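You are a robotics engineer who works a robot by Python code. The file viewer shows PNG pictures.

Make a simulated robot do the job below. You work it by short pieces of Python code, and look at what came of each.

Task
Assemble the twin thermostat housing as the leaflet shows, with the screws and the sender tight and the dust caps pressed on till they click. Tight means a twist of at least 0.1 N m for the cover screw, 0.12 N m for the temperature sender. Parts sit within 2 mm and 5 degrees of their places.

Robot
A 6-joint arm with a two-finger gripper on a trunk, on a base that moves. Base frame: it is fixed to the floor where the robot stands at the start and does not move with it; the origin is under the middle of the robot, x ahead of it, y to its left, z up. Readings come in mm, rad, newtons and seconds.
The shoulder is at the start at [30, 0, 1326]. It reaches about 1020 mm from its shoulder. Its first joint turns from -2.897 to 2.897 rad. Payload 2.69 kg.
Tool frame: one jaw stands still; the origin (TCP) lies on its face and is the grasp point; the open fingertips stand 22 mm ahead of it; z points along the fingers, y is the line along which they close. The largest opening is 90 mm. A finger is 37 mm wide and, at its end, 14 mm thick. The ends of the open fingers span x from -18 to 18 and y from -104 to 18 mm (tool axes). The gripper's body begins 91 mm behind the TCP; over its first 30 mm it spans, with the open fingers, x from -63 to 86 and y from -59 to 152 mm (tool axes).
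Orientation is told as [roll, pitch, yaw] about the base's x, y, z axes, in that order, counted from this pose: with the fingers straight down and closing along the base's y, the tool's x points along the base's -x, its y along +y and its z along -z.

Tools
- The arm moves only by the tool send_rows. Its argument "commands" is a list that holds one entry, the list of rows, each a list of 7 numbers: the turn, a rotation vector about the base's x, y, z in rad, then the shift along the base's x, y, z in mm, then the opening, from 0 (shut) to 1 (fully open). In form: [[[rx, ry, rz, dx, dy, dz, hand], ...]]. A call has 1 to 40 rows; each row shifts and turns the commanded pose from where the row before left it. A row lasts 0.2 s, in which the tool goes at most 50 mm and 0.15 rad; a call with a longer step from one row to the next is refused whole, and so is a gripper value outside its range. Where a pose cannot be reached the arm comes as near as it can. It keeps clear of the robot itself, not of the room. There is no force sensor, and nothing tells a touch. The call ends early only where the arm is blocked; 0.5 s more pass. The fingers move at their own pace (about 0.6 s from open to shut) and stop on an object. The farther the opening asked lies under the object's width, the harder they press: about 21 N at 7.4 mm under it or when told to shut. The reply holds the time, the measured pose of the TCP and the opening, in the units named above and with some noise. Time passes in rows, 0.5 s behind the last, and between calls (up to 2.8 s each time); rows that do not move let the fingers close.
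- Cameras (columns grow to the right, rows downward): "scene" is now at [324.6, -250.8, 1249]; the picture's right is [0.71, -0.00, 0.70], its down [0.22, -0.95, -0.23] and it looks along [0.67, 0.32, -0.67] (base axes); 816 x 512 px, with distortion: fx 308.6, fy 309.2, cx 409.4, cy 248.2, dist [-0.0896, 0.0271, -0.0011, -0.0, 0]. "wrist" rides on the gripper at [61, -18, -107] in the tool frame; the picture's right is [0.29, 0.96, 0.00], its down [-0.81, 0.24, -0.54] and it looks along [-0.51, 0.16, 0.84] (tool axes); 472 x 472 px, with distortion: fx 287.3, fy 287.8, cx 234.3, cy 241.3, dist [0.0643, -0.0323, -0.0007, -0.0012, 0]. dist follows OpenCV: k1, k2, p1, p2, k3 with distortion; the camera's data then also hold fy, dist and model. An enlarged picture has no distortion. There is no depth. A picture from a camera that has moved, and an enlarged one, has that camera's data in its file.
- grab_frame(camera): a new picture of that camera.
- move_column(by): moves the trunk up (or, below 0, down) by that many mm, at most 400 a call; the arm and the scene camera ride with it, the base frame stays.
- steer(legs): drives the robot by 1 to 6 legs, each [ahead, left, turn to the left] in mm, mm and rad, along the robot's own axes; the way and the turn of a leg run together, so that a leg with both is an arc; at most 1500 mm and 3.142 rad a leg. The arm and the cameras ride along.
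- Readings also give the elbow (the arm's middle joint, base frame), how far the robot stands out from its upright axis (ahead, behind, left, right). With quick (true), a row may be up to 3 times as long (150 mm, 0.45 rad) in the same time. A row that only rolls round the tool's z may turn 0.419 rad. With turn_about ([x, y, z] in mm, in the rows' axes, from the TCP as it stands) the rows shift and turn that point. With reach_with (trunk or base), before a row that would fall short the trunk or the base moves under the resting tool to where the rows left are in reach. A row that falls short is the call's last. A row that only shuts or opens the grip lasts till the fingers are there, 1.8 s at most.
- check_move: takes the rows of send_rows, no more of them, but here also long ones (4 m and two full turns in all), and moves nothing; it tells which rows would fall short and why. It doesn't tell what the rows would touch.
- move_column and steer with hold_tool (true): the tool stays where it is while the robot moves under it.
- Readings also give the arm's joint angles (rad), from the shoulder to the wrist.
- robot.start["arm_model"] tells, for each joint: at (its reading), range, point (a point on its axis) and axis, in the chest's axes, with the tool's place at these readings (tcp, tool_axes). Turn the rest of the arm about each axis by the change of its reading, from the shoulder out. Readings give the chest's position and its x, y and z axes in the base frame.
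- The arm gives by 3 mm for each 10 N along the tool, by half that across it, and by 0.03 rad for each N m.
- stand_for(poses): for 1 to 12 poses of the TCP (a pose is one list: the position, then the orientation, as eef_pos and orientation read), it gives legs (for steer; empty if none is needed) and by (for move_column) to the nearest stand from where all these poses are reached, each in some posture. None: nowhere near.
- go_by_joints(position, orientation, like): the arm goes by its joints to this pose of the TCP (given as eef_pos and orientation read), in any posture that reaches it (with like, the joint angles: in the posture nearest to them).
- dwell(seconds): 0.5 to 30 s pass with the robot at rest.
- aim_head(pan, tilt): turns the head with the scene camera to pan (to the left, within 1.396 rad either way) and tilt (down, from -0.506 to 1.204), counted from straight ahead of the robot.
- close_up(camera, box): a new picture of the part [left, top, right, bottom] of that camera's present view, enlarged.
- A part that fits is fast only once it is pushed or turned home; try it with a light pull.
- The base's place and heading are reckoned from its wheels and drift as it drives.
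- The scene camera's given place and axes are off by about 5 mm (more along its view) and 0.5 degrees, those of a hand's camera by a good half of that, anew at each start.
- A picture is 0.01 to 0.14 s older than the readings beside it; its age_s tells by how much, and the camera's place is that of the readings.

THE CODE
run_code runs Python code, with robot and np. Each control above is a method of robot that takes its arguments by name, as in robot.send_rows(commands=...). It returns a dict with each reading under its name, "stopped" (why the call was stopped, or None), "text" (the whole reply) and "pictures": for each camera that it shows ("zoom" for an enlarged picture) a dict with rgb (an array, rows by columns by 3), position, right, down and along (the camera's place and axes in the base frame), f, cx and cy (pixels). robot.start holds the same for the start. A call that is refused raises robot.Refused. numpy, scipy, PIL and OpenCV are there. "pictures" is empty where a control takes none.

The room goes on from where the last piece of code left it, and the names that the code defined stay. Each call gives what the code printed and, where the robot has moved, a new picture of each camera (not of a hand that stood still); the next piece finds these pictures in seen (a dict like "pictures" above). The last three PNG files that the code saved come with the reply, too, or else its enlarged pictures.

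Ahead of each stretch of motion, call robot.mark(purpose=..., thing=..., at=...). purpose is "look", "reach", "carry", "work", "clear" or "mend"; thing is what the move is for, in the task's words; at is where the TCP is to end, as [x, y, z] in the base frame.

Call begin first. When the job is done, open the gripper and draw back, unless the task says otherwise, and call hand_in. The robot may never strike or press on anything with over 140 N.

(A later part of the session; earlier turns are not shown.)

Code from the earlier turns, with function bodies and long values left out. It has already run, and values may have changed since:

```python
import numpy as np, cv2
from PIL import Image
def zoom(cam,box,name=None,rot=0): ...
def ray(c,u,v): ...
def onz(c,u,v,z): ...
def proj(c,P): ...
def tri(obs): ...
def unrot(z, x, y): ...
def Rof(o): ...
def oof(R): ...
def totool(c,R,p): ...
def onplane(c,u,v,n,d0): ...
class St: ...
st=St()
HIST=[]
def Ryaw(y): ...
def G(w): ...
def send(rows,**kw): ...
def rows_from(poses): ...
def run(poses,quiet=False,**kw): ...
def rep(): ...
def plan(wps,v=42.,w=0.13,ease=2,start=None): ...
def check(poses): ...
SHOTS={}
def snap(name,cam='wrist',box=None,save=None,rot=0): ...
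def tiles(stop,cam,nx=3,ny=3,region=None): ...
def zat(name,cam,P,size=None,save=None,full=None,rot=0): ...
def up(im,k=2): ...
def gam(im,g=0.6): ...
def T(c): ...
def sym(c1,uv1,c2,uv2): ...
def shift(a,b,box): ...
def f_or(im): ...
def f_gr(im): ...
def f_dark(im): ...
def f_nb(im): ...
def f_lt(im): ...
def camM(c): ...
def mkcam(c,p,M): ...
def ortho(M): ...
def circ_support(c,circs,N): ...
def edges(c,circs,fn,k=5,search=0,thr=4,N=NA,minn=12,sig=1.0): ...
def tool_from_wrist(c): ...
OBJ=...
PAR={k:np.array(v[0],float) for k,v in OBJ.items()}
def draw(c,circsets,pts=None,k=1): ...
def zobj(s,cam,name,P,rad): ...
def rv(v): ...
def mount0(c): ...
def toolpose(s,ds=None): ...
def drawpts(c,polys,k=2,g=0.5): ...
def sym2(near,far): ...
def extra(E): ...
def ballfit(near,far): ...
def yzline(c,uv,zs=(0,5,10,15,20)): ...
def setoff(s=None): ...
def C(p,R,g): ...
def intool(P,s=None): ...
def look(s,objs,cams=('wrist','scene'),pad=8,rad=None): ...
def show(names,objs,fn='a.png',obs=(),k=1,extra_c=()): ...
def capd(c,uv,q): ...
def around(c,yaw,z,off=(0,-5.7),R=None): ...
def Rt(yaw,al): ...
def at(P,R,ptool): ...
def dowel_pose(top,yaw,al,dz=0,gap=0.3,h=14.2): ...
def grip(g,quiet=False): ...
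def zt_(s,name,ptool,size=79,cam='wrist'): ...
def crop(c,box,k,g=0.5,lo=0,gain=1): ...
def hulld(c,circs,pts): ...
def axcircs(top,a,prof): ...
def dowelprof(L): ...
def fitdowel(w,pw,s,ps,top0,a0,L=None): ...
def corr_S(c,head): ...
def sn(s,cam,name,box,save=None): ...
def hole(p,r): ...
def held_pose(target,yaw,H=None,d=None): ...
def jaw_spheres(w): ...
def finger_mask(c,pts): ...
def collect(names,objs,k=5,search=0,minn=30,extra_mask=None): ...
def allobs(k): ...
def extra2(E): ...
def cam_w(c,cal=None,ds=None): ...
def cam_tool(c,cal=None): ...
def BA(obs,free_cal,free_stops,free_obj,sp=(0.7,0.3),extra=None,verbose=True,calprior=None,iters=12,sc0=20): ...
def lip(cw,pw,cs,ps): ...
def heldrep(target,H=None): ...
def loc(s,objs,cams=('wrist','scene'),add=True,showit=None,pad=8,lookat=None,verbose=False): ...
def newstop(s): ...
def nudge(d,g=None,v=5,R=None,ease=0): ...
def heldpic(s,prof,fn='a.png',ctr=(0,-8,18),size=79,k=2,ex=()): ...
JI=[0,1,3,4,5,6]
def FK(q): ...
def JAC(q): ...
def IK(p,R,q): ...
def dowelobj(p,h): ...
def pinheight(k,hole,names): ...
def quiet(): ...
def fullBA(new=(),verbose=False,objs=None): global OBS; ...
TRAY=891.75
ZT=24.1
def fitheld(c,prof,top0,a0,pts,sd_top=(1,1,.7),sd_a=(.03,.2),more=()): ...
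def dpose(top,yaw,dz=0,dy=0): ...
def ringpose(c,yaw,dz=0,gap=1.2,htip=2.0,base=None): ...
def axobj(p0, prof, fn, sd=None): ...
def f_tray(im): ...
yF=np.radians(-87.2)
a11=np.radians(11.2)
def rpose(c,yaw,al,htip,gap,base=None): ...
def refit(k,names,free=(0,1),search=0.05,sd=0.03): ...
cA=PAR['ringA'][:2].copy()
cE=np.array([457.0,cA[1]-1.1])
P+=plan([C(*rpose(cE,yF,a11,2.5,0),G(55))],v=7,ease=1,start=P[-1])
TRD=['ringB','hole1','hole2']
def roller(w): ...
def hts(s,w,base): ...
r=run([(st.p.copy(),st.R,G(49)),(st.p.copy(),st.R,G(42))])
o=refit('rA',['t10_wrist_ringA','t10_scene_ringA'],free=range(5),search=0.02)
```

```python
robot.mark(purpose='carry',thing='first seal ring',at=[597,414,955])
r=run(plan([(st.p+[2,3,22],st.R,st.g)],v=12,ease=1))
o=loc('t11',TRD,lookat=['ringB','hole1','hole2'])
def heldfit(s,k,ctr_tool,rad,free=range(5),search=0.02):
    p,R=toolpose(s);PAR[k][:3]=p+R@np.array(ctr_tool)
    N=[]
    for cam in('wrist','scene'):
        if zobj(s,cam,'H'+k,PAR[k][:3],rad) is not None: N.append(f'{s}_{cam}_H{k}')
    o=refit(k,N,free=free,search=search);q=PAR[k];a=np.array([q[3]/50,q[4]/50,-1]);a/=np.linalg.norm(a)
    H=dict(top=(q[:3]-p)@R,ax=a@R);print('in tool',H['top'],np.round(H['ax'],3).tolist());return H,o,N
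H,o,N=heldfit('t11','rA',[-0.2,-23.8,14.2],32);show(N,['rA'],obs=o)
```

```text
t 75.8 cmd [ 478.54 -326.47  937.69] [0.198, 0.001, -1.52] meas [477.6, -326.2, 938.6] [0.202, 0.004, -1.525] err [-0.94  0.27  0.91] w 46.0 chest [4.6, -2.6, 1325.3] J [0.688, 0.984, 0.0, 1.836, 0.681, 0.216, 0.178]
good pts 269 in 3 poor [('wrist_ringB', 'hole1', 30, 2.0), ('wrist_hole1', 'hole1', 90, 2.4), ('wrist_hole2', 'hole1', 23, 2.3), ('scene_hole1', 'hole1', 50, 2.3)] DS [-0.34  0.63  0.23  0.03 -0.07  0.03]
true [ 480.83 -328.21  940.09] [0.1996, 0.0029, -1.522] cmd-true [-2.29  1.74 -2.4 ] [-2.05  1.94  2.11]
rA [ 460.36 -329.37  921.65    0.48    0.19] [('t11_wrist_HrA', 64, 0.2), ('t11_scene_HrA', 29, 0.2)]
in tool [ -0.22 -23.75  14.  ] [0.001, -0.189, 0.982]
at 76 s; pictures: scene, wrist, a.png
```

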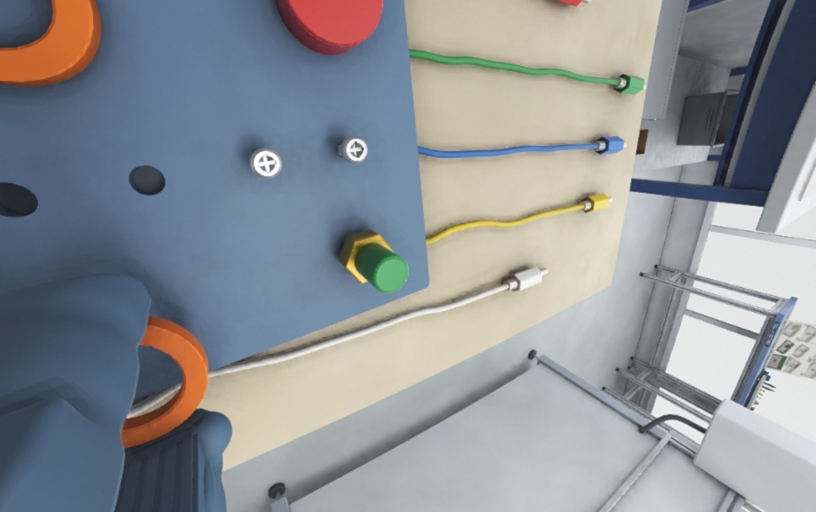

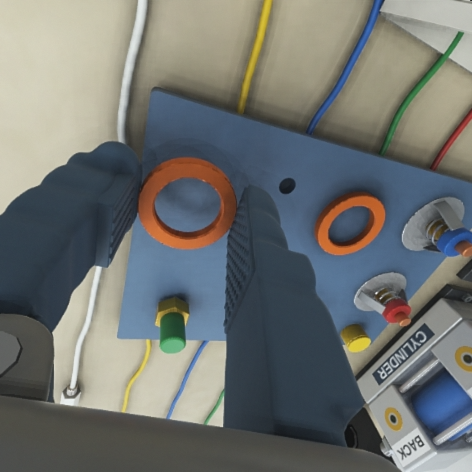

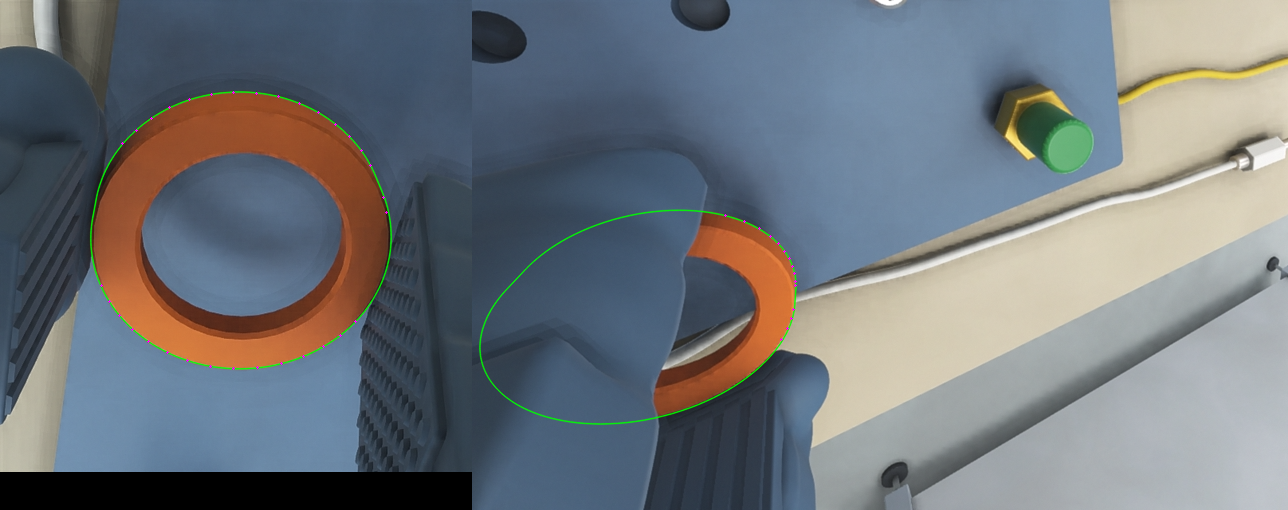

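```python
HR=H;a5=np.radians(5.2)
def ringplace(bore,H,dz,yaw=yF):
    R=Rt(yaw,a5);mid=H['top']+H['ax']*3.0
    p=np.array(PAR[bore][:3])-R@mid;p[2]=PAR[bore][2]+dz-(R@[0,0,ZT])[2];return p,R
yP=np.radians(-88)
st.dp=np.array([0.5,-0.8,-2.0]);st.dR=np.eye(3)
p,R=ringplace('boreL',HR,9,yP);g=st.g
robot.mark(purpose='carry',thing='first seal ring',at=ringplace('boreL',HR,0,yP)[0].tolist())
P=plan([((488,-270,995),Rt(yF,np.radians(8)),g),((500,0,1022),R,g),((560,300,1012),R,g),C(p+[-3,-12,20],R,g),C(p,R,g)],v=46,ease=2.5)
print(len(P),check(P))
r=run(P)
HS3=['scrL','scrR','boreR','boreL','pinL','pinR','ledgeR']
o=loc('h15',['scrL','scrR','boreR','pinL','pinR','ledgeR'],lookat=['scrL','scrR','boreR','pinL','pinR'])
H,o,N=heldfit('h15','rA',HR['top'],34)
def ringrep(bore,H):
    p,R=toolpose(st.stop);m=p+R@(H['top']+H['ax']*3);print('ring centre - seat',m-PAR[bore][:3]);hts(st.stop,46,PAR[bore][2]);return m-PAR[bore][:3]
ringrep('boreL',H);show(N,['rA','boreL'],obs=o)
```

```text
20 every row is in reach
t 80.8 cmd [600.23 413.34 960.27] [0.091, 0.0, -1.536] meas [596.8, 414.2, 963.9] [0.087, -0.001, -1.534] err [-3.43  0.86  3.63] w 46.0 chest [3.2, 3.5, 1326.7] J [-0.649, 1.178, 0.0, 1.192, -0.082, 0.698, 2.244]
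good pts 858 in 14 poor [('wrist_scrL', 'scrL', 90, 0.7), ('wrist_scrR', 'ledgeR', 17, 0.7), ('scene_scrR', 'scrR', 90, 0.8), ('scene_boreR', 'boreR', 90, 0.7), ('scene_boreR', 'pinR', 90, 0.8), ('scene_pinR', 'pinR', 73, 1.0)] DS [ 0.52  0.97  1.09 -0.13 -0.06 -0.06]
true [596.89 412.79 964.86] [0.0883, -0.0025, -1.5331] cmd-true [ 3.33  0.56 -4.59] [ 2.59 -2.37 -2.77]
rA [574.41 411.58 948.53  -4.7   -0.29] [('h15_wrist_HrA', 64, 0.2), ('h15_scene_HrA', 29, 1.0)]
in tool [ -0.32 -23.86  14.28] [0.0, -0.181, 0.983]
ring centre - seat [-2.93 -1.58 16.28]
tip [599.02 412.81] h 11.59 roller centre [544.02 410.75] h 18.65
at 81 s; pictures: scene, wrist, a.png
```

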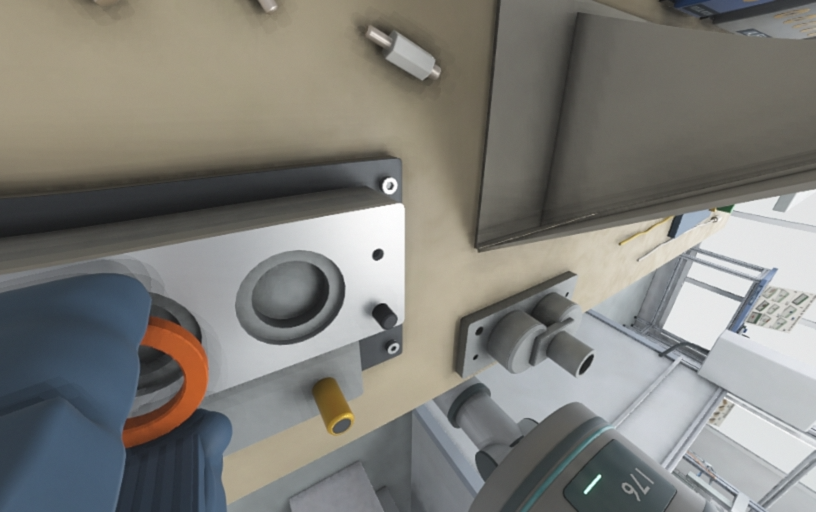

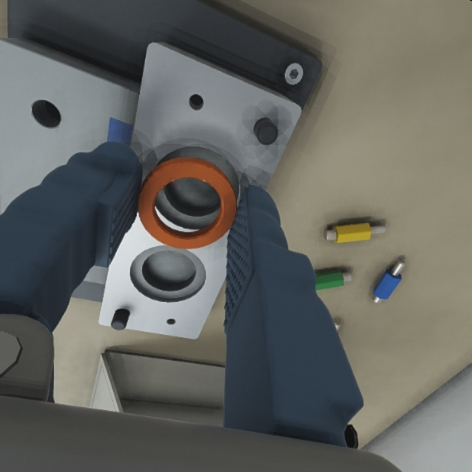

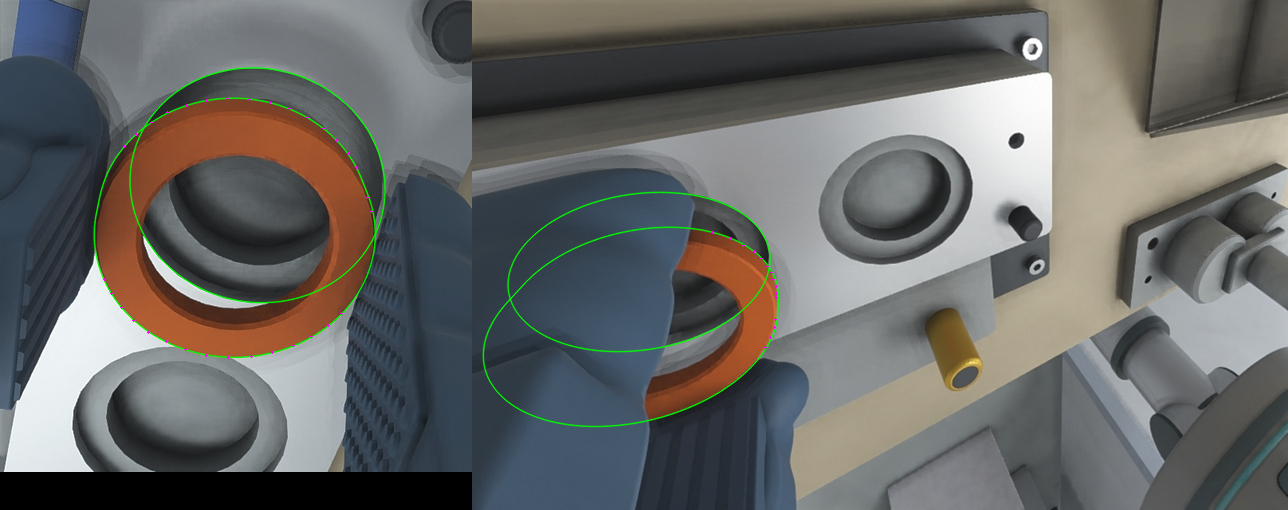

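```python
HR=H
sn('h15','scene','cov',[440,255,620,385]);zobj('h15','wrist','send',PAR['send'][:3],14);zobj('h15','scene','nip',PAR['nip'][:3]-[0,0,12],24)
st.dp=np.array([2.7,0.3,-3.8]);st.dR=rv(np.array([1.5,-1.5,-1.5])/1000)
r=run(plan([C(*ringplace('boreL',HR,2.0,yP),st.g)],v=5,ease=1))
LK=['scrL','scrR','boreR','pinL','pinR','ledgeR']
o=loc('h16',LK,lookat=['scrL','boreR','pinL']);e=ringrep('boreL',HR);quiet()
```

```text
t 81.9 cmd [602.48 414.55 951.47] [0.092, 0.001, -1.537] meas [600.1, 414.7, 953.7] [0.093, -0.006, -1.543] err [-2.38  0.15  2.23] w 46.0 chest [3.2, 3.5, 1326.7] J [-0.649, 1.206, 0.0, 1.161, -0.093, 0.7, 2.258]
good pts 754 in 9 poor [('scene_boreR', 'boreR', 90, 0.7)] DS [-0.04  0.29  0.43 -0.1  -0.05 -0.23]
true [601.79 413.95 955.3 ] [0.0951, -0.0056, -1.5417] cmd-true [ 0.69  0.6  -3.83] [6.98 2.98 4.32]
ring centre - seat [ 2.09 -0.27  6.57]
tip [604.08 413.88] h 2.04 roller centre [549.02 412.32] h 8.74
at 82 s; pictures: scene, wrist
```

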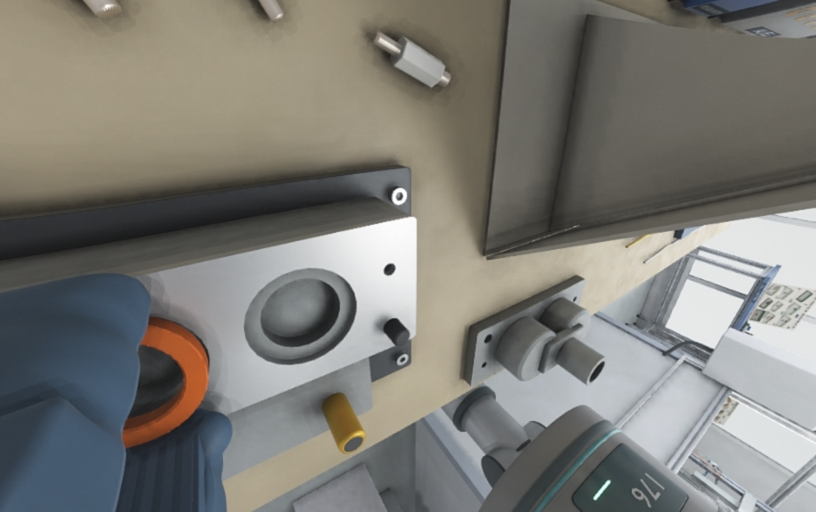

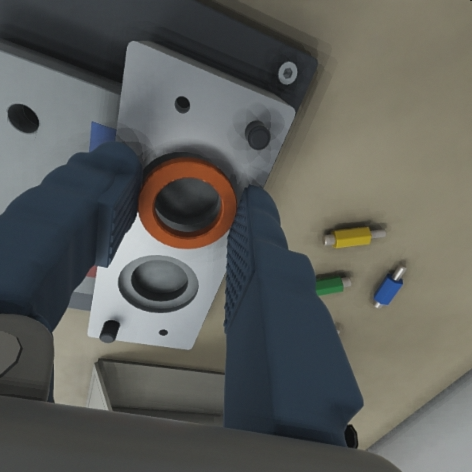

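```python
CH=np.array([1.6,-3.9,1326.5])
def qof(p,R,q0): return IK(np.array(p)-CH,R,q0)
def stopq(s):
    c=SHOTS[s+'_wrist'];h=[x for x in HIST if np.allclose(x[0],c['cp']) and np.allclose(x[3]['eef_pos'],c['tp'])][-1]
    q0=np.array(h[3]['joint angles'])[JI];return qof(c['cp'],c['cR'],q0),qof(*toolpose(s),q0),q0
for grp in(['h2','h3','h4','h5','h6','h7','h8','h9'],['h12','h13','h14'],['h15','h16'],['t1','t2','t3'],['t8','t9','t11'],['m2','m3']):
    prev=None
    for s_ in grp:
        qc,qt,qr=stopq(s_)
        print(s_,'dcmd',((qc-prev)*1000).round(1) if prev is not None else '-'*40,' true-cmd',((qt-qc)*1000).round(1));prev=qc
    print()
```

```text
h2 dcmd ----------------------------------------  true-cmd [-1.6 -4.1  9.2 -4.  -8.3  3.7]
h3 dcmd [ -0.2  77.1 -72.3   8.9   3.   -6.8]  true-cmd [ 0.3 -3.2  5.2  1.  -6.8 -1.9]
h4 dcmd [-1.1  2.3  4.6  2.8 -6.8 -2.3]  true-cmd [-0.2 -3.1  2.   0.6 -1.2 -0.8]
h5 dcmd [ 0.8  8.9 -4.1  2.8 -4.5 -3.9]  true-cmd [-0.  -5.7 10.3  2.3 -8.  -2.9]
h6 dcmd [-0.4  7.6 -9.4 -1.1  1.6  1.6]  true-cmd [-0.8 -4.1  4.9  0.8 -4.4  0.2]
h7 dcmd [ 0.2  5.   0.6  3.  -5.3 -3.5]  true-cmd [-0.6 -5.9  5.8 -1.  -3.7  1. ]
h8 dcmd [ 0.1  6.7 -3.6  1.7 -3.  -2. ]  true-cmd [-0.9 -5.   7.5  3.7 -6.6 -3.7]
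h9 dcmd [ -0.5 -32.9  14.5  -9.6  17.7  11.2]  true-cmd [-0.6 -6.7  9.   0.9 -5.7 -1.4]

h12 dcmd ----------------------------------------  true-cmd [  1.5  -3.8   3.5  12.4   0.6 -12.9]
h13 dcmd [ -0.8  12.   -4.9  29.6  -1.7 -29.7]  true-cmd [  0.6  -5.6   7.7  22.4  -1.7 -22. ]
h14 dcmd [ -1.2 -29.4   8.8 -82.    4.1  85.5]  true-cmd [ -0.6  -6.7   3.  -13.1  -2.7  15.3]

h15 dcmd ----------------------------------------  true-cmd [ -2.4 -14.   17.   -0.9   0.5   0.2]
h16 dcmd [  0.6  21.9 -21.2   0.1  -2.7   1. ]  true-cmd [ -2.5  -8.3   6.6 -11.6   4.3  14.8]

t1 dcmd ----------------------------------------  true-cmd [ -1.   -3.3  -4.1 -10.3   4.   14.5]
t2 dcmd [  2.8  66.5 -30.9  38.5 -24.5 -50. ]  true-cmd [ 1.7 -1.8 -1.9 -1.9  0.5  3.4]
t3 dcmd [-0.5  4.9 -3.   2.2 -1.6 -2.1]  true-cmd [  1.2  -2.   -5.1 -10.7   5.4  14.3]

t8 dcmd ----------------------------------------  true-cmd [  0.5  -4.6  -2.  -29.3   4.6  30.4]
t9 dcmd [  17.8   -1.3   55.3  156.4  -39.  -178.9]  true-cmd [  0.6  -3.   -3.5 -22.2   3.9  25. ]
t11 dcmd [ -6.9 -49.7  25.2 -73.1  17.7  81.5]  true-cmd [  0.9  -2.3  -7.  -13.8   8.7  16.2]

m2 dcmd ----------------------------------------  true-cmd [ 0.7 -3.4  3.5 -0.8  4.3 -4.1]
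m3 dcmd [ -2.2  89.1 -35.4   0.9 -58.4   5.4]  true-cmd [  2.8  -4.    2.4  13.6   8.1 -11.2]
at 82 s; pictures: none, as the robot has not moved
```

```python
nudge([-1.7,0.2,-1.5],v=1.5)
o=loc('h17',LK,lookat=['scrL','boreR','pinL']);e=ringrep('boreL',HR)
H,o,N=heldfit('h17','rA',HR['top'],34);show(N[:1],['rA','boreL'],obs=o,k=2)
```

```text
t 82.4 cmd [600.78 414.75 949.97] [0.092, 0.001, -1.537] meas [600.5, 414.9, 953.8] [0.095, -0.004, -1.543] err [-0.28  0.15  3.83] w 46.0 chest [3.3, 3.6, 1326.7] J [-0.649, 1.206, 0.0, 1.162, -0.093, 0.696, 2.26]
good pts 848 in 10 poor [] DS [ 0.73  0.38  0.06 -0.11 -0.1  -0.33]
true [601.21 414.19 954.16] [0.0938, -0.0053, -1.5419] cmd-true [-0.43  0.56 -4.19] [6.67 1.66 4.55]
ring centre - seat [ 1.49 -0.02  5.46]
tip [603.47 414.13] h 0.90 roller centre [548.42 412.58] h 7.67
rA [578.79 413.16 937.8   -4.21  -0.15] [('h17_wrist_HrA', 62, 0.3), ('h17_scene_HrA', 29, 0.7)]
in tool [ -0.3  -23.88  14.19] [0.005, -0.177, 0.984]
at 82 s; pictures: scene, wrist, a.png
```

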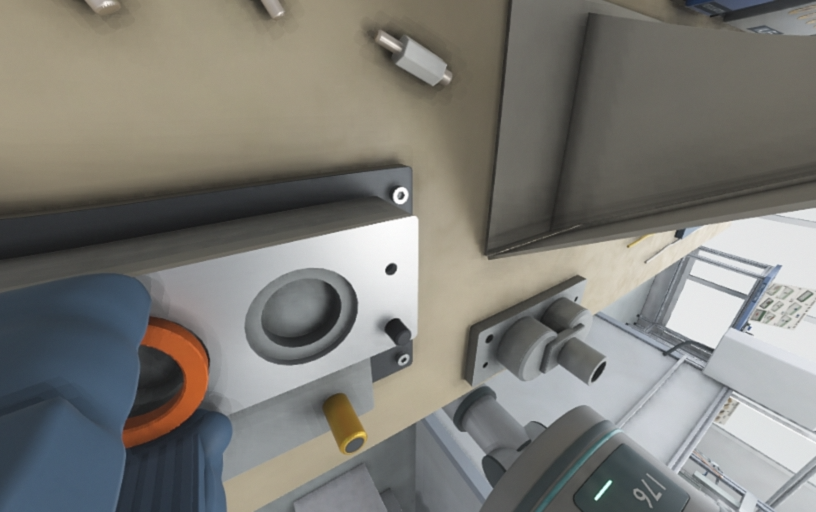

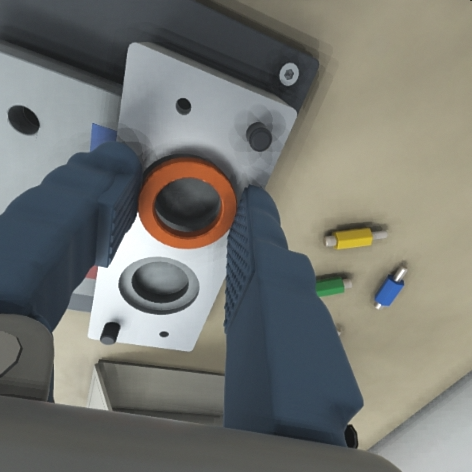

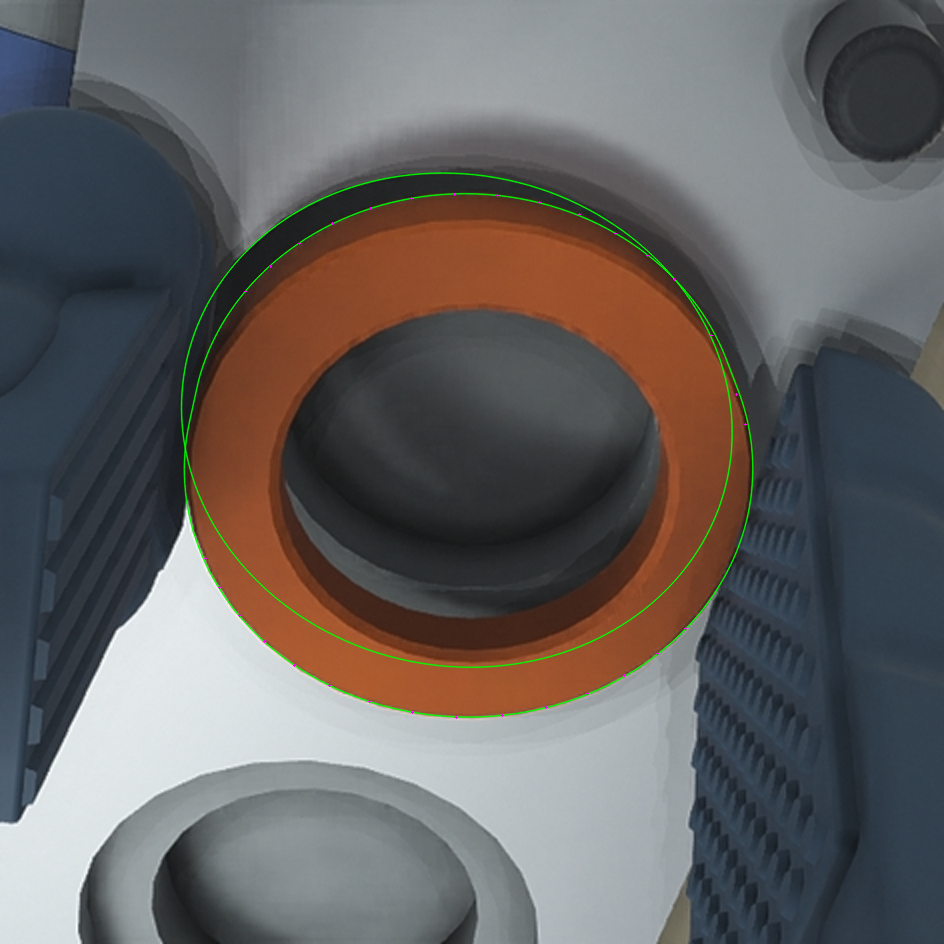

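```python
nudge([-1.3,0.0,0.0],v=1.5)
o=loc('h18',LK,lookat=['scrL','boreR','pinL']);e=ringrep('boreL',HR);quiet()
```

```text
t 83.0 cmd [599.48 414.75 949.97] [0.092, 0.001, -1.537] meas [599.0, 415.7, 952.5] [0.094, -0.003, -1.542] err [-0.48  0.95  2.53] w 46.0 chest [3.2, 3.6, 1326.7] J [-0.649, 1.204, 0.0, 1.168, -0.089, 0.693, 2.26]
good pts 852 in 10 poor [] DS [ 1.03 -0.37 -0.29 -0.26 -0.11  0.02]
true [599.89 413.87 953.81] [0.0932, -0.0031, -1.5427] cmd-true [-0.41  0.88 -3.84] [4.49 1.05 5.3 ]
ring centre - seat [ 0.15 -0.28  5.11]
tip [602.14 413.86] h 0.55 roller centre [547.09 412.33] h 7.34
at 83 s; pictures: scene, wrist
```

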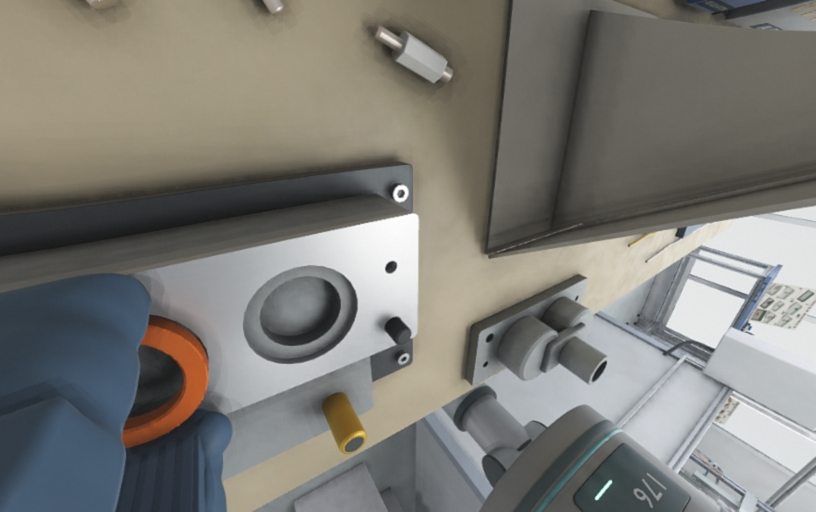

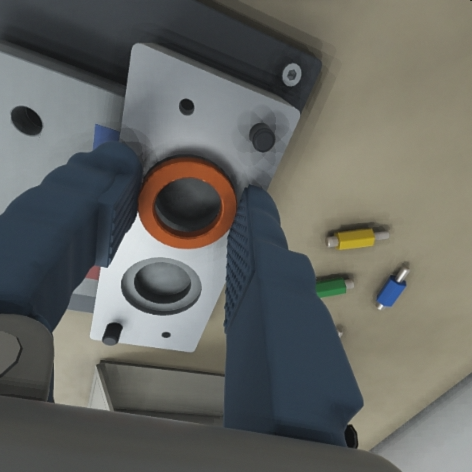

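```python
robot.mark(purpose='clear',thing='first seal ring',at=st.mp.tolist())
r=run([(st.p.copy(),st.R,G(45.2)),(st.p.copy(),st.R,G(48.6))])
o=loc('h19',LK,lookat=['scrL','boreR','pinL'])
b=PAR['boreL'];PAR['rA']=np.array([b[0],b[1],b[2]+2.5,0,0])
H,o,N=heldfit('h19','rA',intool(PAR['rA'][:3]),34,search=0.03);print(PAR['rA'][:3]-b[:3]);show(N[:1],['rA','boreL'],obs=o,k=2)
```

```text
t 84.1 cmd [599.48 414.75 949.97] [0.092, 0.001, -1.537] meas [599.3, 415.6, 952.4] [0.092, -0.007, -1.54] err [-0.18  0.85  2.43] w 48.4 chest [3.3, 3.6, 1326.7] J [-0.649, 1.208, 0.0, 1.161, -0.091, 0.702, 2.255]
good pts 854 in 10 poor [] DS [-0.46  1.18 -0.21 -0.06 -0.09  0.06]
true [600.26 413.81 953.58] [0.0897, -0.0083, -1.5375] cmd-true [-0.78  0.94 -3.61] [ 9.84 -2.27  0.1 ]
rA [576.26 412.39 934.08   5.1    6.2 ] [('h19_wrist_HrA', 46, 0.9), ('h19_scene_HrA', 35, 2.4)]
in tool [ -0.46 -25.68  17.28] [0.127, 0.016, 0.992]
[-0.8  -0.75  4.81]
at 84 s; pictures: scene, wrist, a.png
```

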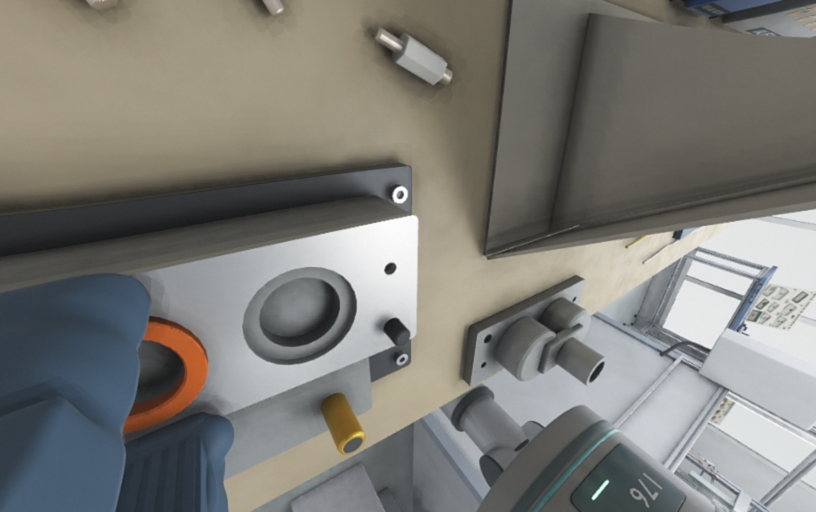

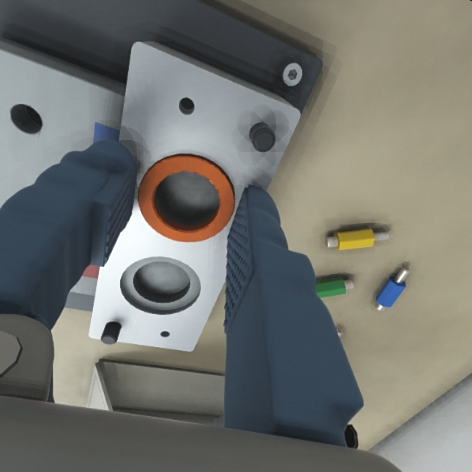

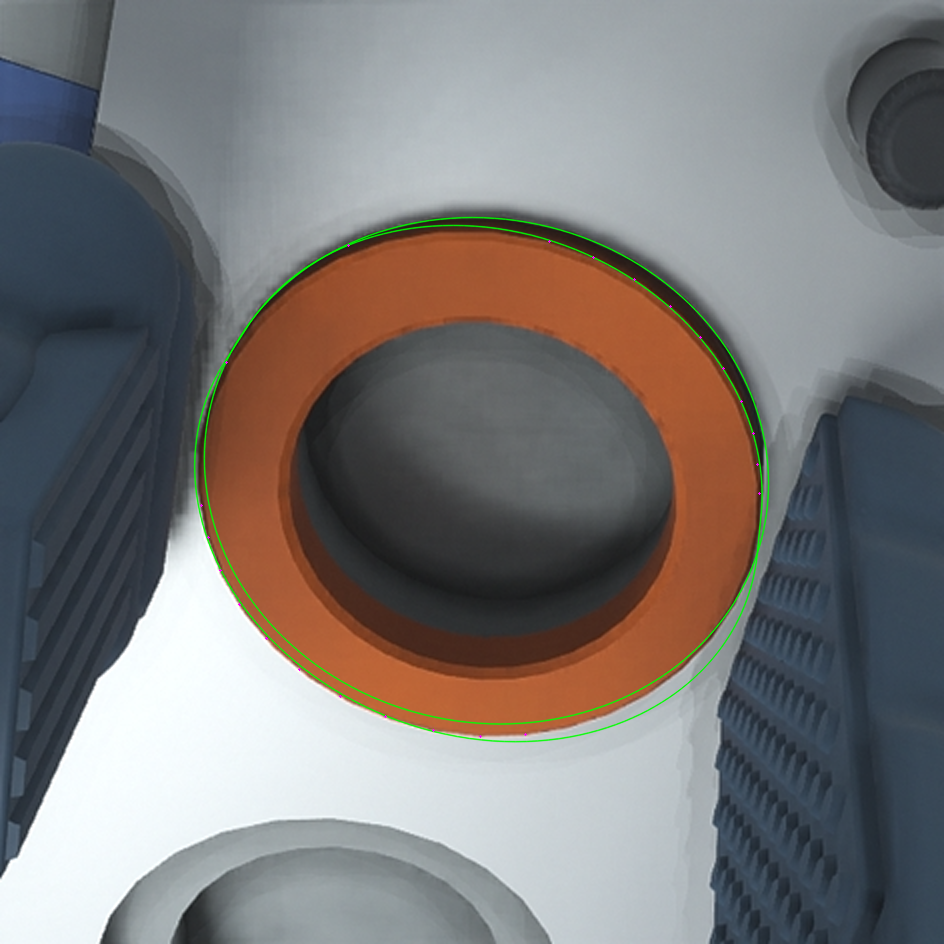

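```python
def f_nor(im): return -f_or(im)
def seatfit(s,names,b,z0=2.3):
    OBJ['ro']=axobj([b[0],b[1],b[2]+z0],[(0,23.65)],f_or);PAR['ro']=np.array(OBJ['ro'][0])
    for kk in(9,5,3.5):
        O=[]
        for o in collect(names,['ro'],k=kk,minn=10):
            c=cam_w(SHOTS[o[0]]);dn=proj(c,PAR['ro'][:3]-[0,0,5])[0]-proj(c,PAR['ro'][:3])[0];dn/=np.linalg.norm(dn)
            m=o[3]@dn<0.0;O.append((o[0],o[1],o[2][m],o[3][m]))
        rs=BA(O,[],[],['ro'],verbose=False,sc0=4,iters=6,extra=lambda E:(E['o']['ro'][:2]-b[:2])/0.5)
    print('ring rim - seat',PAR['ro'][:3]-b[:3],'tilt deg',np.degrees(PAR['ro'][3:]/50),[(x[2],round(x[3],1)) for x in rs]);return O
O=seatfit('h19',N,b)
ex=[[(b[0],b[1],b[2]+3,22.9)],[(b[0],b[1],b[2]+3,16.6)]]
Image.fromarray(draw(cam_w(SHOTS[N[0]]),ex,k=2)).save('a.png')
c=sn('h19','scene','rz',[100,305,260,445]);Image.fromarray(draw(cam_w(c),ex+[[tuple(b)]],k=1)).save('b.png')
```

```text
ring rim - seat [-0.21 -0.04  2.06] tilt deg [-1.02 -1.38] [(38, 0.2), (15, 0.5)]
at 84 s; pictures: a.png, b.png
```

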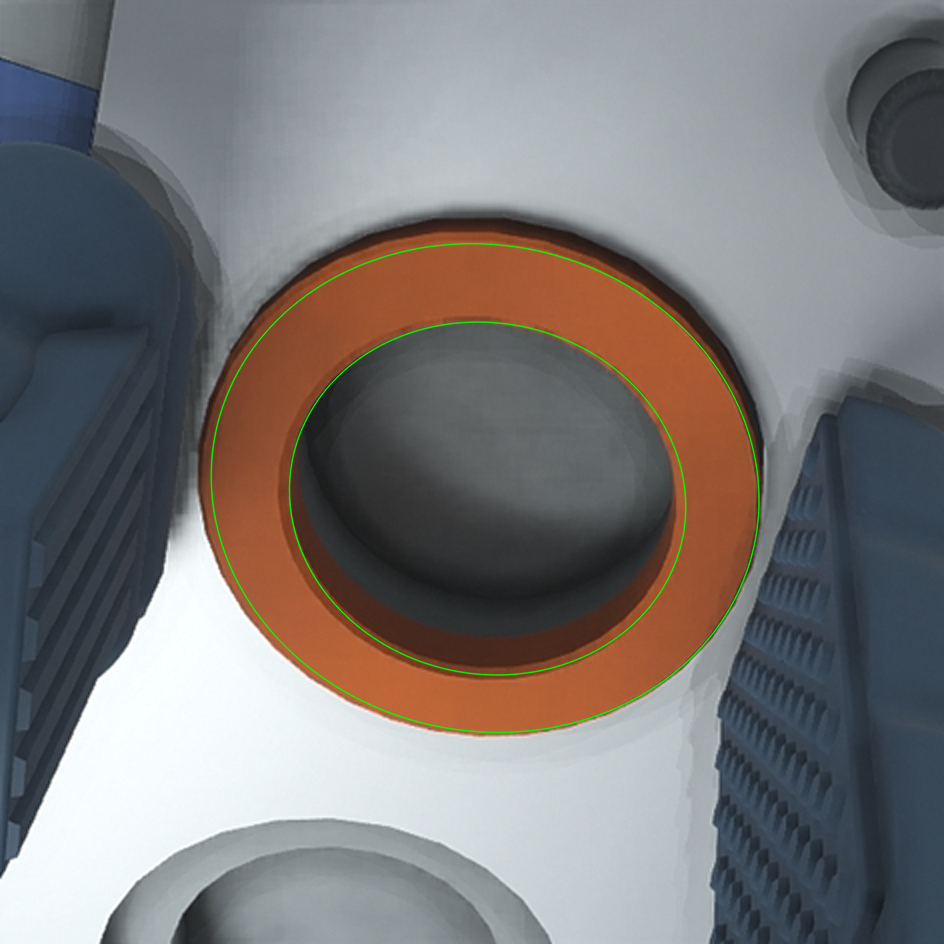

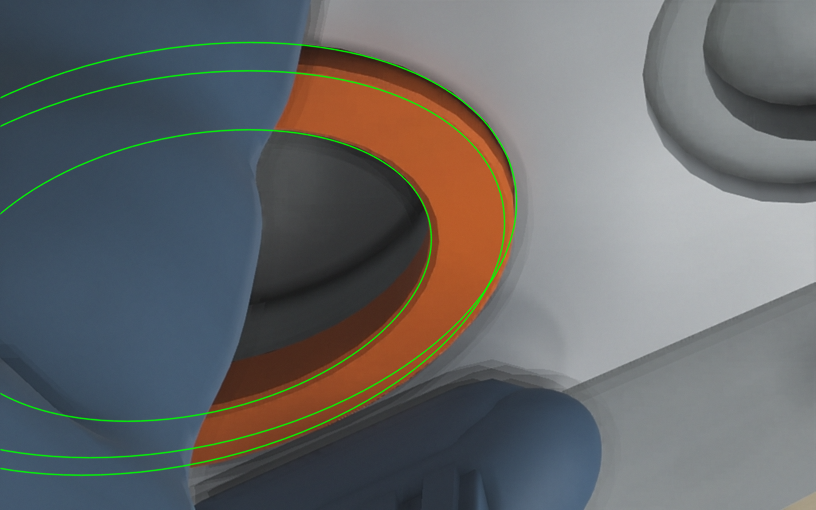

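```python
s6=cam_w(SHOTS['t6_scene']);s5=cam_w(SHOTS['m5_scene']);s4_=cam_w(SHOTS['m1b_scene'])
c0=tri([(s6,422,236),(s5,316,131),(s4_,360,76)]);print('leaflet corner',c0)
def planeof(c,a,b):
    o,d1=ray(c,*a);_,d2=ray(c,*b);n=np.cross(d1,d2);return n/np.linalg.norm(n),o
n1,o1=planeof(s4_,(360,76),(788,316));n2,o2=planeof(cam_w(SHOTS['m2_scene']),(322,207),(483,511));n3,o3=planeof(cam_w(SHOTS['t2_wrist']),(419,66),(471,103))
d=np.cross(n1,n2);d/=d[2];print('edge dir',d,[c0[0]+d*(z-c0[0][2]) for z in(1020,1147)])
a3=np.radians(3.5);cB=PAR['ringB'][:2].copy()
st.dp=np.array([-0.8,1.6,-2.4]);st.dR=rv(np.array([0,0,2])/1000)
ph,Rh=rpose(cB,yF,a3,16,2.5);g=G(58)
robot.mark(purpose='reach',thing='second seal ring',at=rpose(cB,yF,a3,2.5,2)[0].tolist())
P=plan([(st.p+[1,0,22],st.R,G(52)),((560,300,1012),Rh,g),((495,0,1022),Rh,g),((515,-290,1000),Rh,g),C(ph+[-15,-3,30],Rh,g),C(ph,Rh,g)],v=46,ease=2.5)
print(len(P),check(P))
```

```text
leaflet corner (array([ 528.8 , -223.35,  884.62]), [0.81, 0.49, 0.92])
edge dir [0.75 0.1  1.  ] [array([ 630.76, -209.15, 1020.  ]), array([ 726.4 , -195.82, 1147.  ])]
22 every row is in reach
at 84 s; pictures: scene, wrist
```

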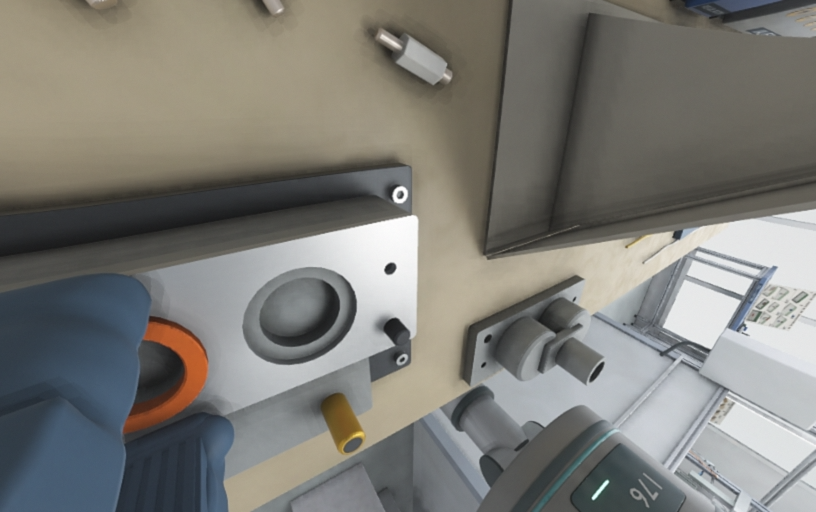

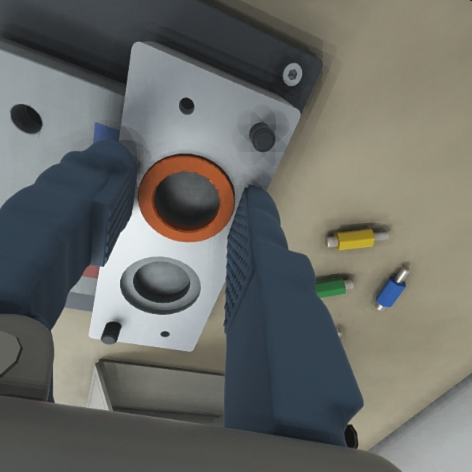

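```python
r=run(P)
o=loc('t12',['ringB','hole1','hole2','red','yel'],showit=['wrist_ringB'])
print(toolpose('t12')[0]-ph)
sn('t12','wrist','tb',[255,130,375,250]);
```

```text
t 89.6 cmd [ 598.93 -324.95  929.41] [0.061, 0.0, -1.52] meas [599.3, -324.2, 931.9] [0.062, -0.001, -1.523] err [0.37 0.75 2.49] w 57.5 chest [4.7, -1.9, 1324.1] J [0.531, 1.157, 0.0, 1.363, 0.059, 0.567, 0.944]
good pts 565 in 7 poor [('wrist_hole1', 'hole1', 46, 3.0), ('wrist_red', 'red', 84, 0.9), ('scene_ringB', 'ringB', 40, 0.9), ('scene_hole1', 'hole1', 62, 1.1), ('scene_red', 'red', 90, 0.9)] DS [ 1.19 -0.45  0.07 -0.55 -0.51 -0.83]
true [ 599.69 -326.3   932.04] [0.0625, -0.0052, -1.5263] cmd-true [-0.76  1.35 -2.63] [5.15 1.71 6.41]
[-0.04  0.25  0.23]
at 90 s; pictures: scene, wrist, a.png
```

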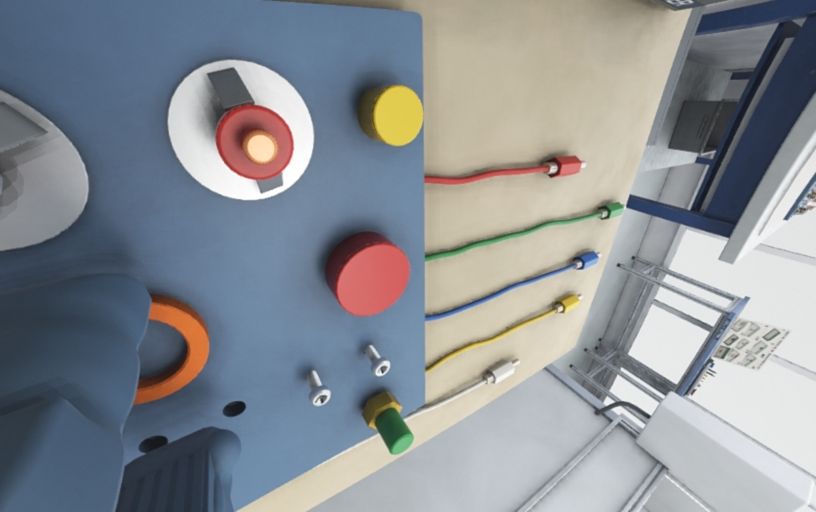

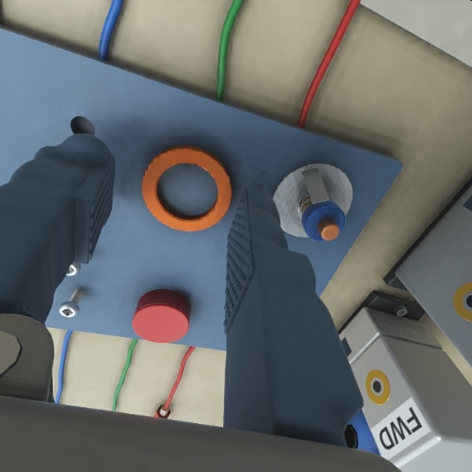

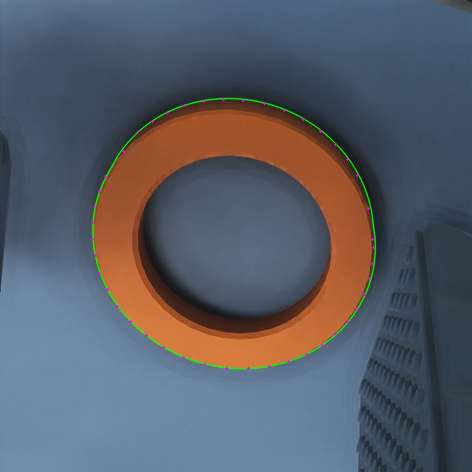

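```python
sn('t12','scene','tr',[125,50,375,207]);sn('t12','wrist','tb',[265,150,360,245]);sn('t12','scene','scr',[285,335,421,420]);sn('t12','scene','snd',[325,375,461,460])
cE=np.array([457.0,-331.0]);st.dp=np.array([-0.8,1.5,-2.4]);st.dR=rv(np.array([2,1,3])/1000)
robot.mark(purpose='work',thing='second seal ring',at=rpose(cE,yF,a11,2.5,0)[0].tolist())
def cx(x): return cB+(cE-cB)*(cB[0]-x)/(cB[0]-cE[0])
P=plan([C(*rpose(cB,yF,a3,2.5,2.0),G(58))],v=9,ease=0)
P+=plan([C(*rpose(cx(560),yF,a3,2.5,0),G(58)),C(*rpose(cx(500),yF,np.radians(4),2.5,0),G(70)),C(*rpose(cx(476),yF,np.radians(9),2.5,0),G(70)),C(*rpose(cx(464),yF,a11,2.5,0),G(62)),C(*rpose(cE,yF,a11,2.5,0),G(55))],v=13,w=0.05,ease=2,start=P[-1])
print(len(P),check(P))
r=run(P)
PAR['ringA'][:2]=cE
o=loc('t13',['hole1','hole2','red'],lookat=['ringA','hole1','hole2','red'])
o=refit('ringA',['t13_wrist_ringA','t13_scene_ringA'])
hts('t13',47,TRAY);print(intool(PAR['ringA'][:3]))
show(['t13_wrist_ringA'],['ringA'],obs=o,k=1)
```

```text
14 every row is in reach
t 93.0 cmd [ 475.94 -328.53  915.49] [0.195, 0.002, -1.519] meas [475.4, -327.6, 916.4] [0.196, -0.001, -1.527] err [-0.54  0.93  0.91] w 54.4 chest [3.9, -2.6, 1326.3] J [0.691, 1.031, 0.0, 1.819, 0.745, 0.192, 0.106]
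good pts 159 in 2 poor [('wrist_hole1', 'hole1', 45, 1.9)] DS [ 3.62  0.54 -0.06  0.01 -0.04  0.03]
true [ 478.7  -329.7   918.63] [0.1935, -0.0032, -1.524] cmd-true [-2.77  1.17 -3.14] [ 5.28 -0.8   5.09]
ringA [ 458.56 -336.89  898.55   23.63    6.05] [('t13_wrist_ringA', 78, 0.2), ('t13_scene_ringA', 44, 0.5)]
tip [ 483.34 -329.56] h 3.23 roller centre [ 426.93 -332.2 ] h 4.35
[ -6.18 -23.95  15.79]
at 93 s; pictures: scene, wrist, a.png
```

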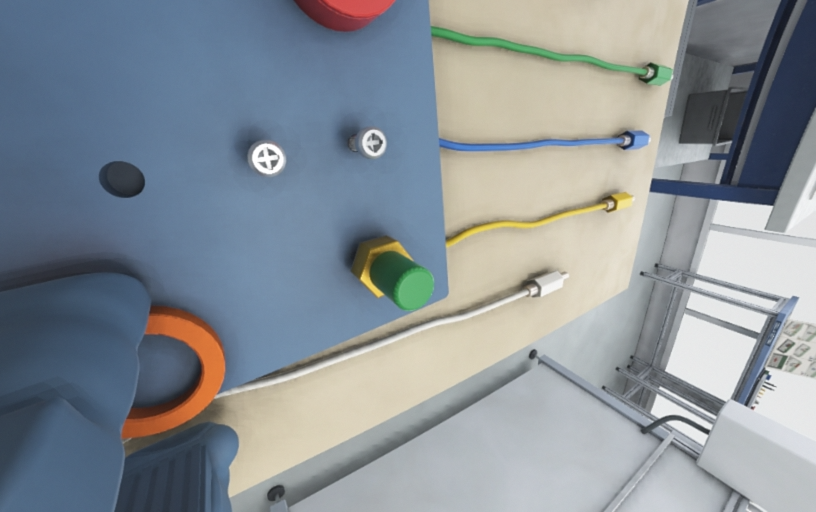

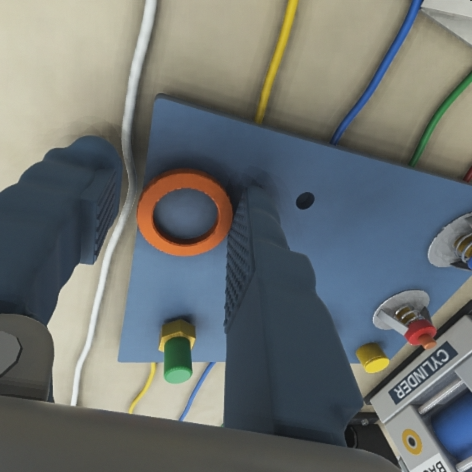

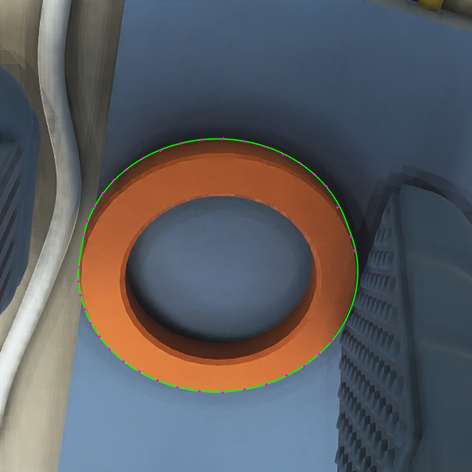

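```python
xd=Ryaw(yF)[:,0]
robot.mark(purpose='reach',thing='second seal ring',at=[477.5,-335.7,917.7])
nudge(xd*-6+[-0.2,0,-1.0],v=4)
r=run([(st.p.copy(),st.R,G(49)),(st.p.copy(),st.R,G(42))])
robot.mark(purpose='carry',thing='second seal ring',at=[598,352,955])
if r['width']>45: r=run(plan([(st.p+[2,3,22],st.R,st.g)],v=12,ease=1))
o=loc('t14',['hole1','hole2','red'],lookat=['hole1','hole2','red'])
PAR['rA'][3:]=0
H,o,N=heldfit('t14','rA',[-0.2,-23.8,14.2],32,search=0.03);show(N[:1],['rA'],obs=o)
```

```text
t 93.7 cmd [ 476.03 -334.53  914.49] [0.195, 0.002, -1.519] meas [474.3, -333.5, 916.5] [0.196, 0.001, -1.523] err [-1.73  1.03  2.01] w 54.4 chest [3.9, -2.6, 1326.4] J [0.702, 1.037, 0.0, 1.805, 0.719, 0.201, 0.124]
t 94.9 cmd [ 476.03 -334.53  914.49] [0.195, 0.002, -1.519] meas [475.8, -334.7, 916.6] [0.189, 0.002, -1.523] err [-0.23 -0.17  2.11] w 46.0 chest [3.9, -2.7, 1326.3] J [0.7, 1.038, 0.0, 1.799, 0.691, 0.206, 0.154]
t 96.0 cmd [ 478.03 -331.53  936.49] [0.195, 0.002, -1.519] meas [477.1, -332.7, 938.7] [0.189, 0.003, -1.525] err [-0.93 -1.17  2.21] w 46.0 chest [3.8, -2.6, 1326.3] J [0.696, 0.99, 0.0, 1.822, 0.62, 0.227, 0.23]
good pts 108 in 2 poor [('scene_hole2', 'hole2', 31, 2.0)] DS [ 3.67  1.65  0.1   0.05 -0.08  0.01]
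true [ 480.42 -334.07  939.32] [0.1906, 0.0026, -1.5223] cmd-true [-2.39  2.54 -2.83] [-0.36 -3.99  3.39]
rA [ 459.94 -335.2   921.15   -0.31    0.16] [('t14_wrist_HrA', 63, 0.2), ('t14_scene_HrA', 29, 0.3)]
in tool [ -0.19 -23.59  13.96] [0.001, -0.195, 0.981]
at 96 s; pictures: scene, wrist, a.png
```

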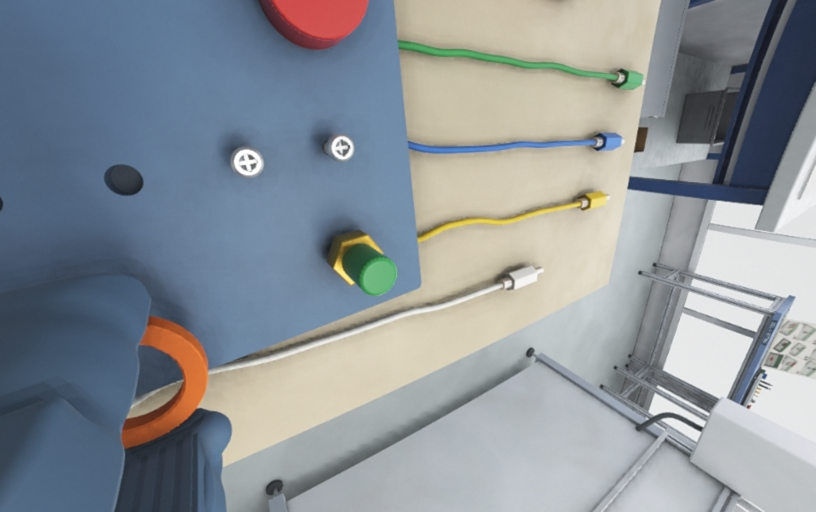

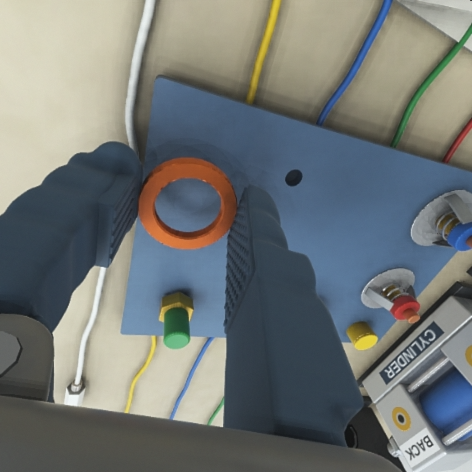

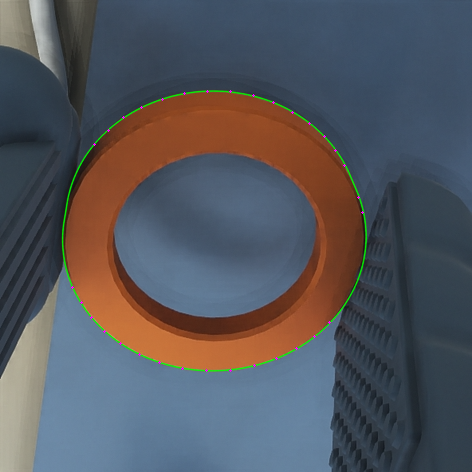

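```python
HR=H;HR['top']=HR['top']+[-0.08,-0.1,0.2]
st.dp=np.array([1.0,0.6,-3.8]);st.dR=rv(np.array([3,0,1])/1000)
p,R=ringplace('boreR',HR,6,yP);g=st.g
P=plan([((488,-270,995),Rt(yF,np.radians(8)),g),((500,0,1022),R,g),((560,270,1012),R,g),C(p+[-3,-8,22],R,g),C(p,R,g)],v=46,ease=2.5)
print(len(P),check(P))
r=run(P)
LK=['scrL','scrR','pinL','pinR','nip']
o=loc('h20',LK,lookat=['scrR','pinR','nip','pinL','scrL'])
H,o,N=heldfit('h20','rA',HR['top'],34)
e=ringrep('boreR',H);show(N[:1],['rA','boreR'],obs=o)
```

```text
19 every row is in reach
t 100.8 cmd [599.28 352.97 955.48] [0.091, 0.003, -1.535] meas [597.8, 353.4, 956.8] [0.093, 0.003, -1.536] err [-1.48  0.43  1.32] w 46.0 chest [4.5, 2.3, 1325.7] J [-0.572, 1.122, 0.0, 1.353, -0.082, 0.586, 2.176]
good pts 242 in 4 poor [('scene_scrR', 'scrR', 90, 0.9)] DS [-0.41  0.86  0.62  0.01 -0.   -0.  ]
true [598.87 351.44 957.69] [0.0889, 0.002, -1.5373] cmd-true [ 0.41  1.53 -2.2 ] [ 1.1  -1.96  2.42]
rA [576.54 350.44 941.48  -4.84   0.11] [('h20_wrist_HrA', 63, 0.2), ('h20_scene_HrA', 29, 0.7)]
in tool [ -0.28 -23.71  14.16] [0.003, -0.184, 0.983]
ring centre - seat [ 0.57 -0.87  9.21]
tip [601.01 351.56] h 4.40 roller centre [546.  349.7] h 11.43
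at 101 s; pictures: scene, wrist, a.png
```

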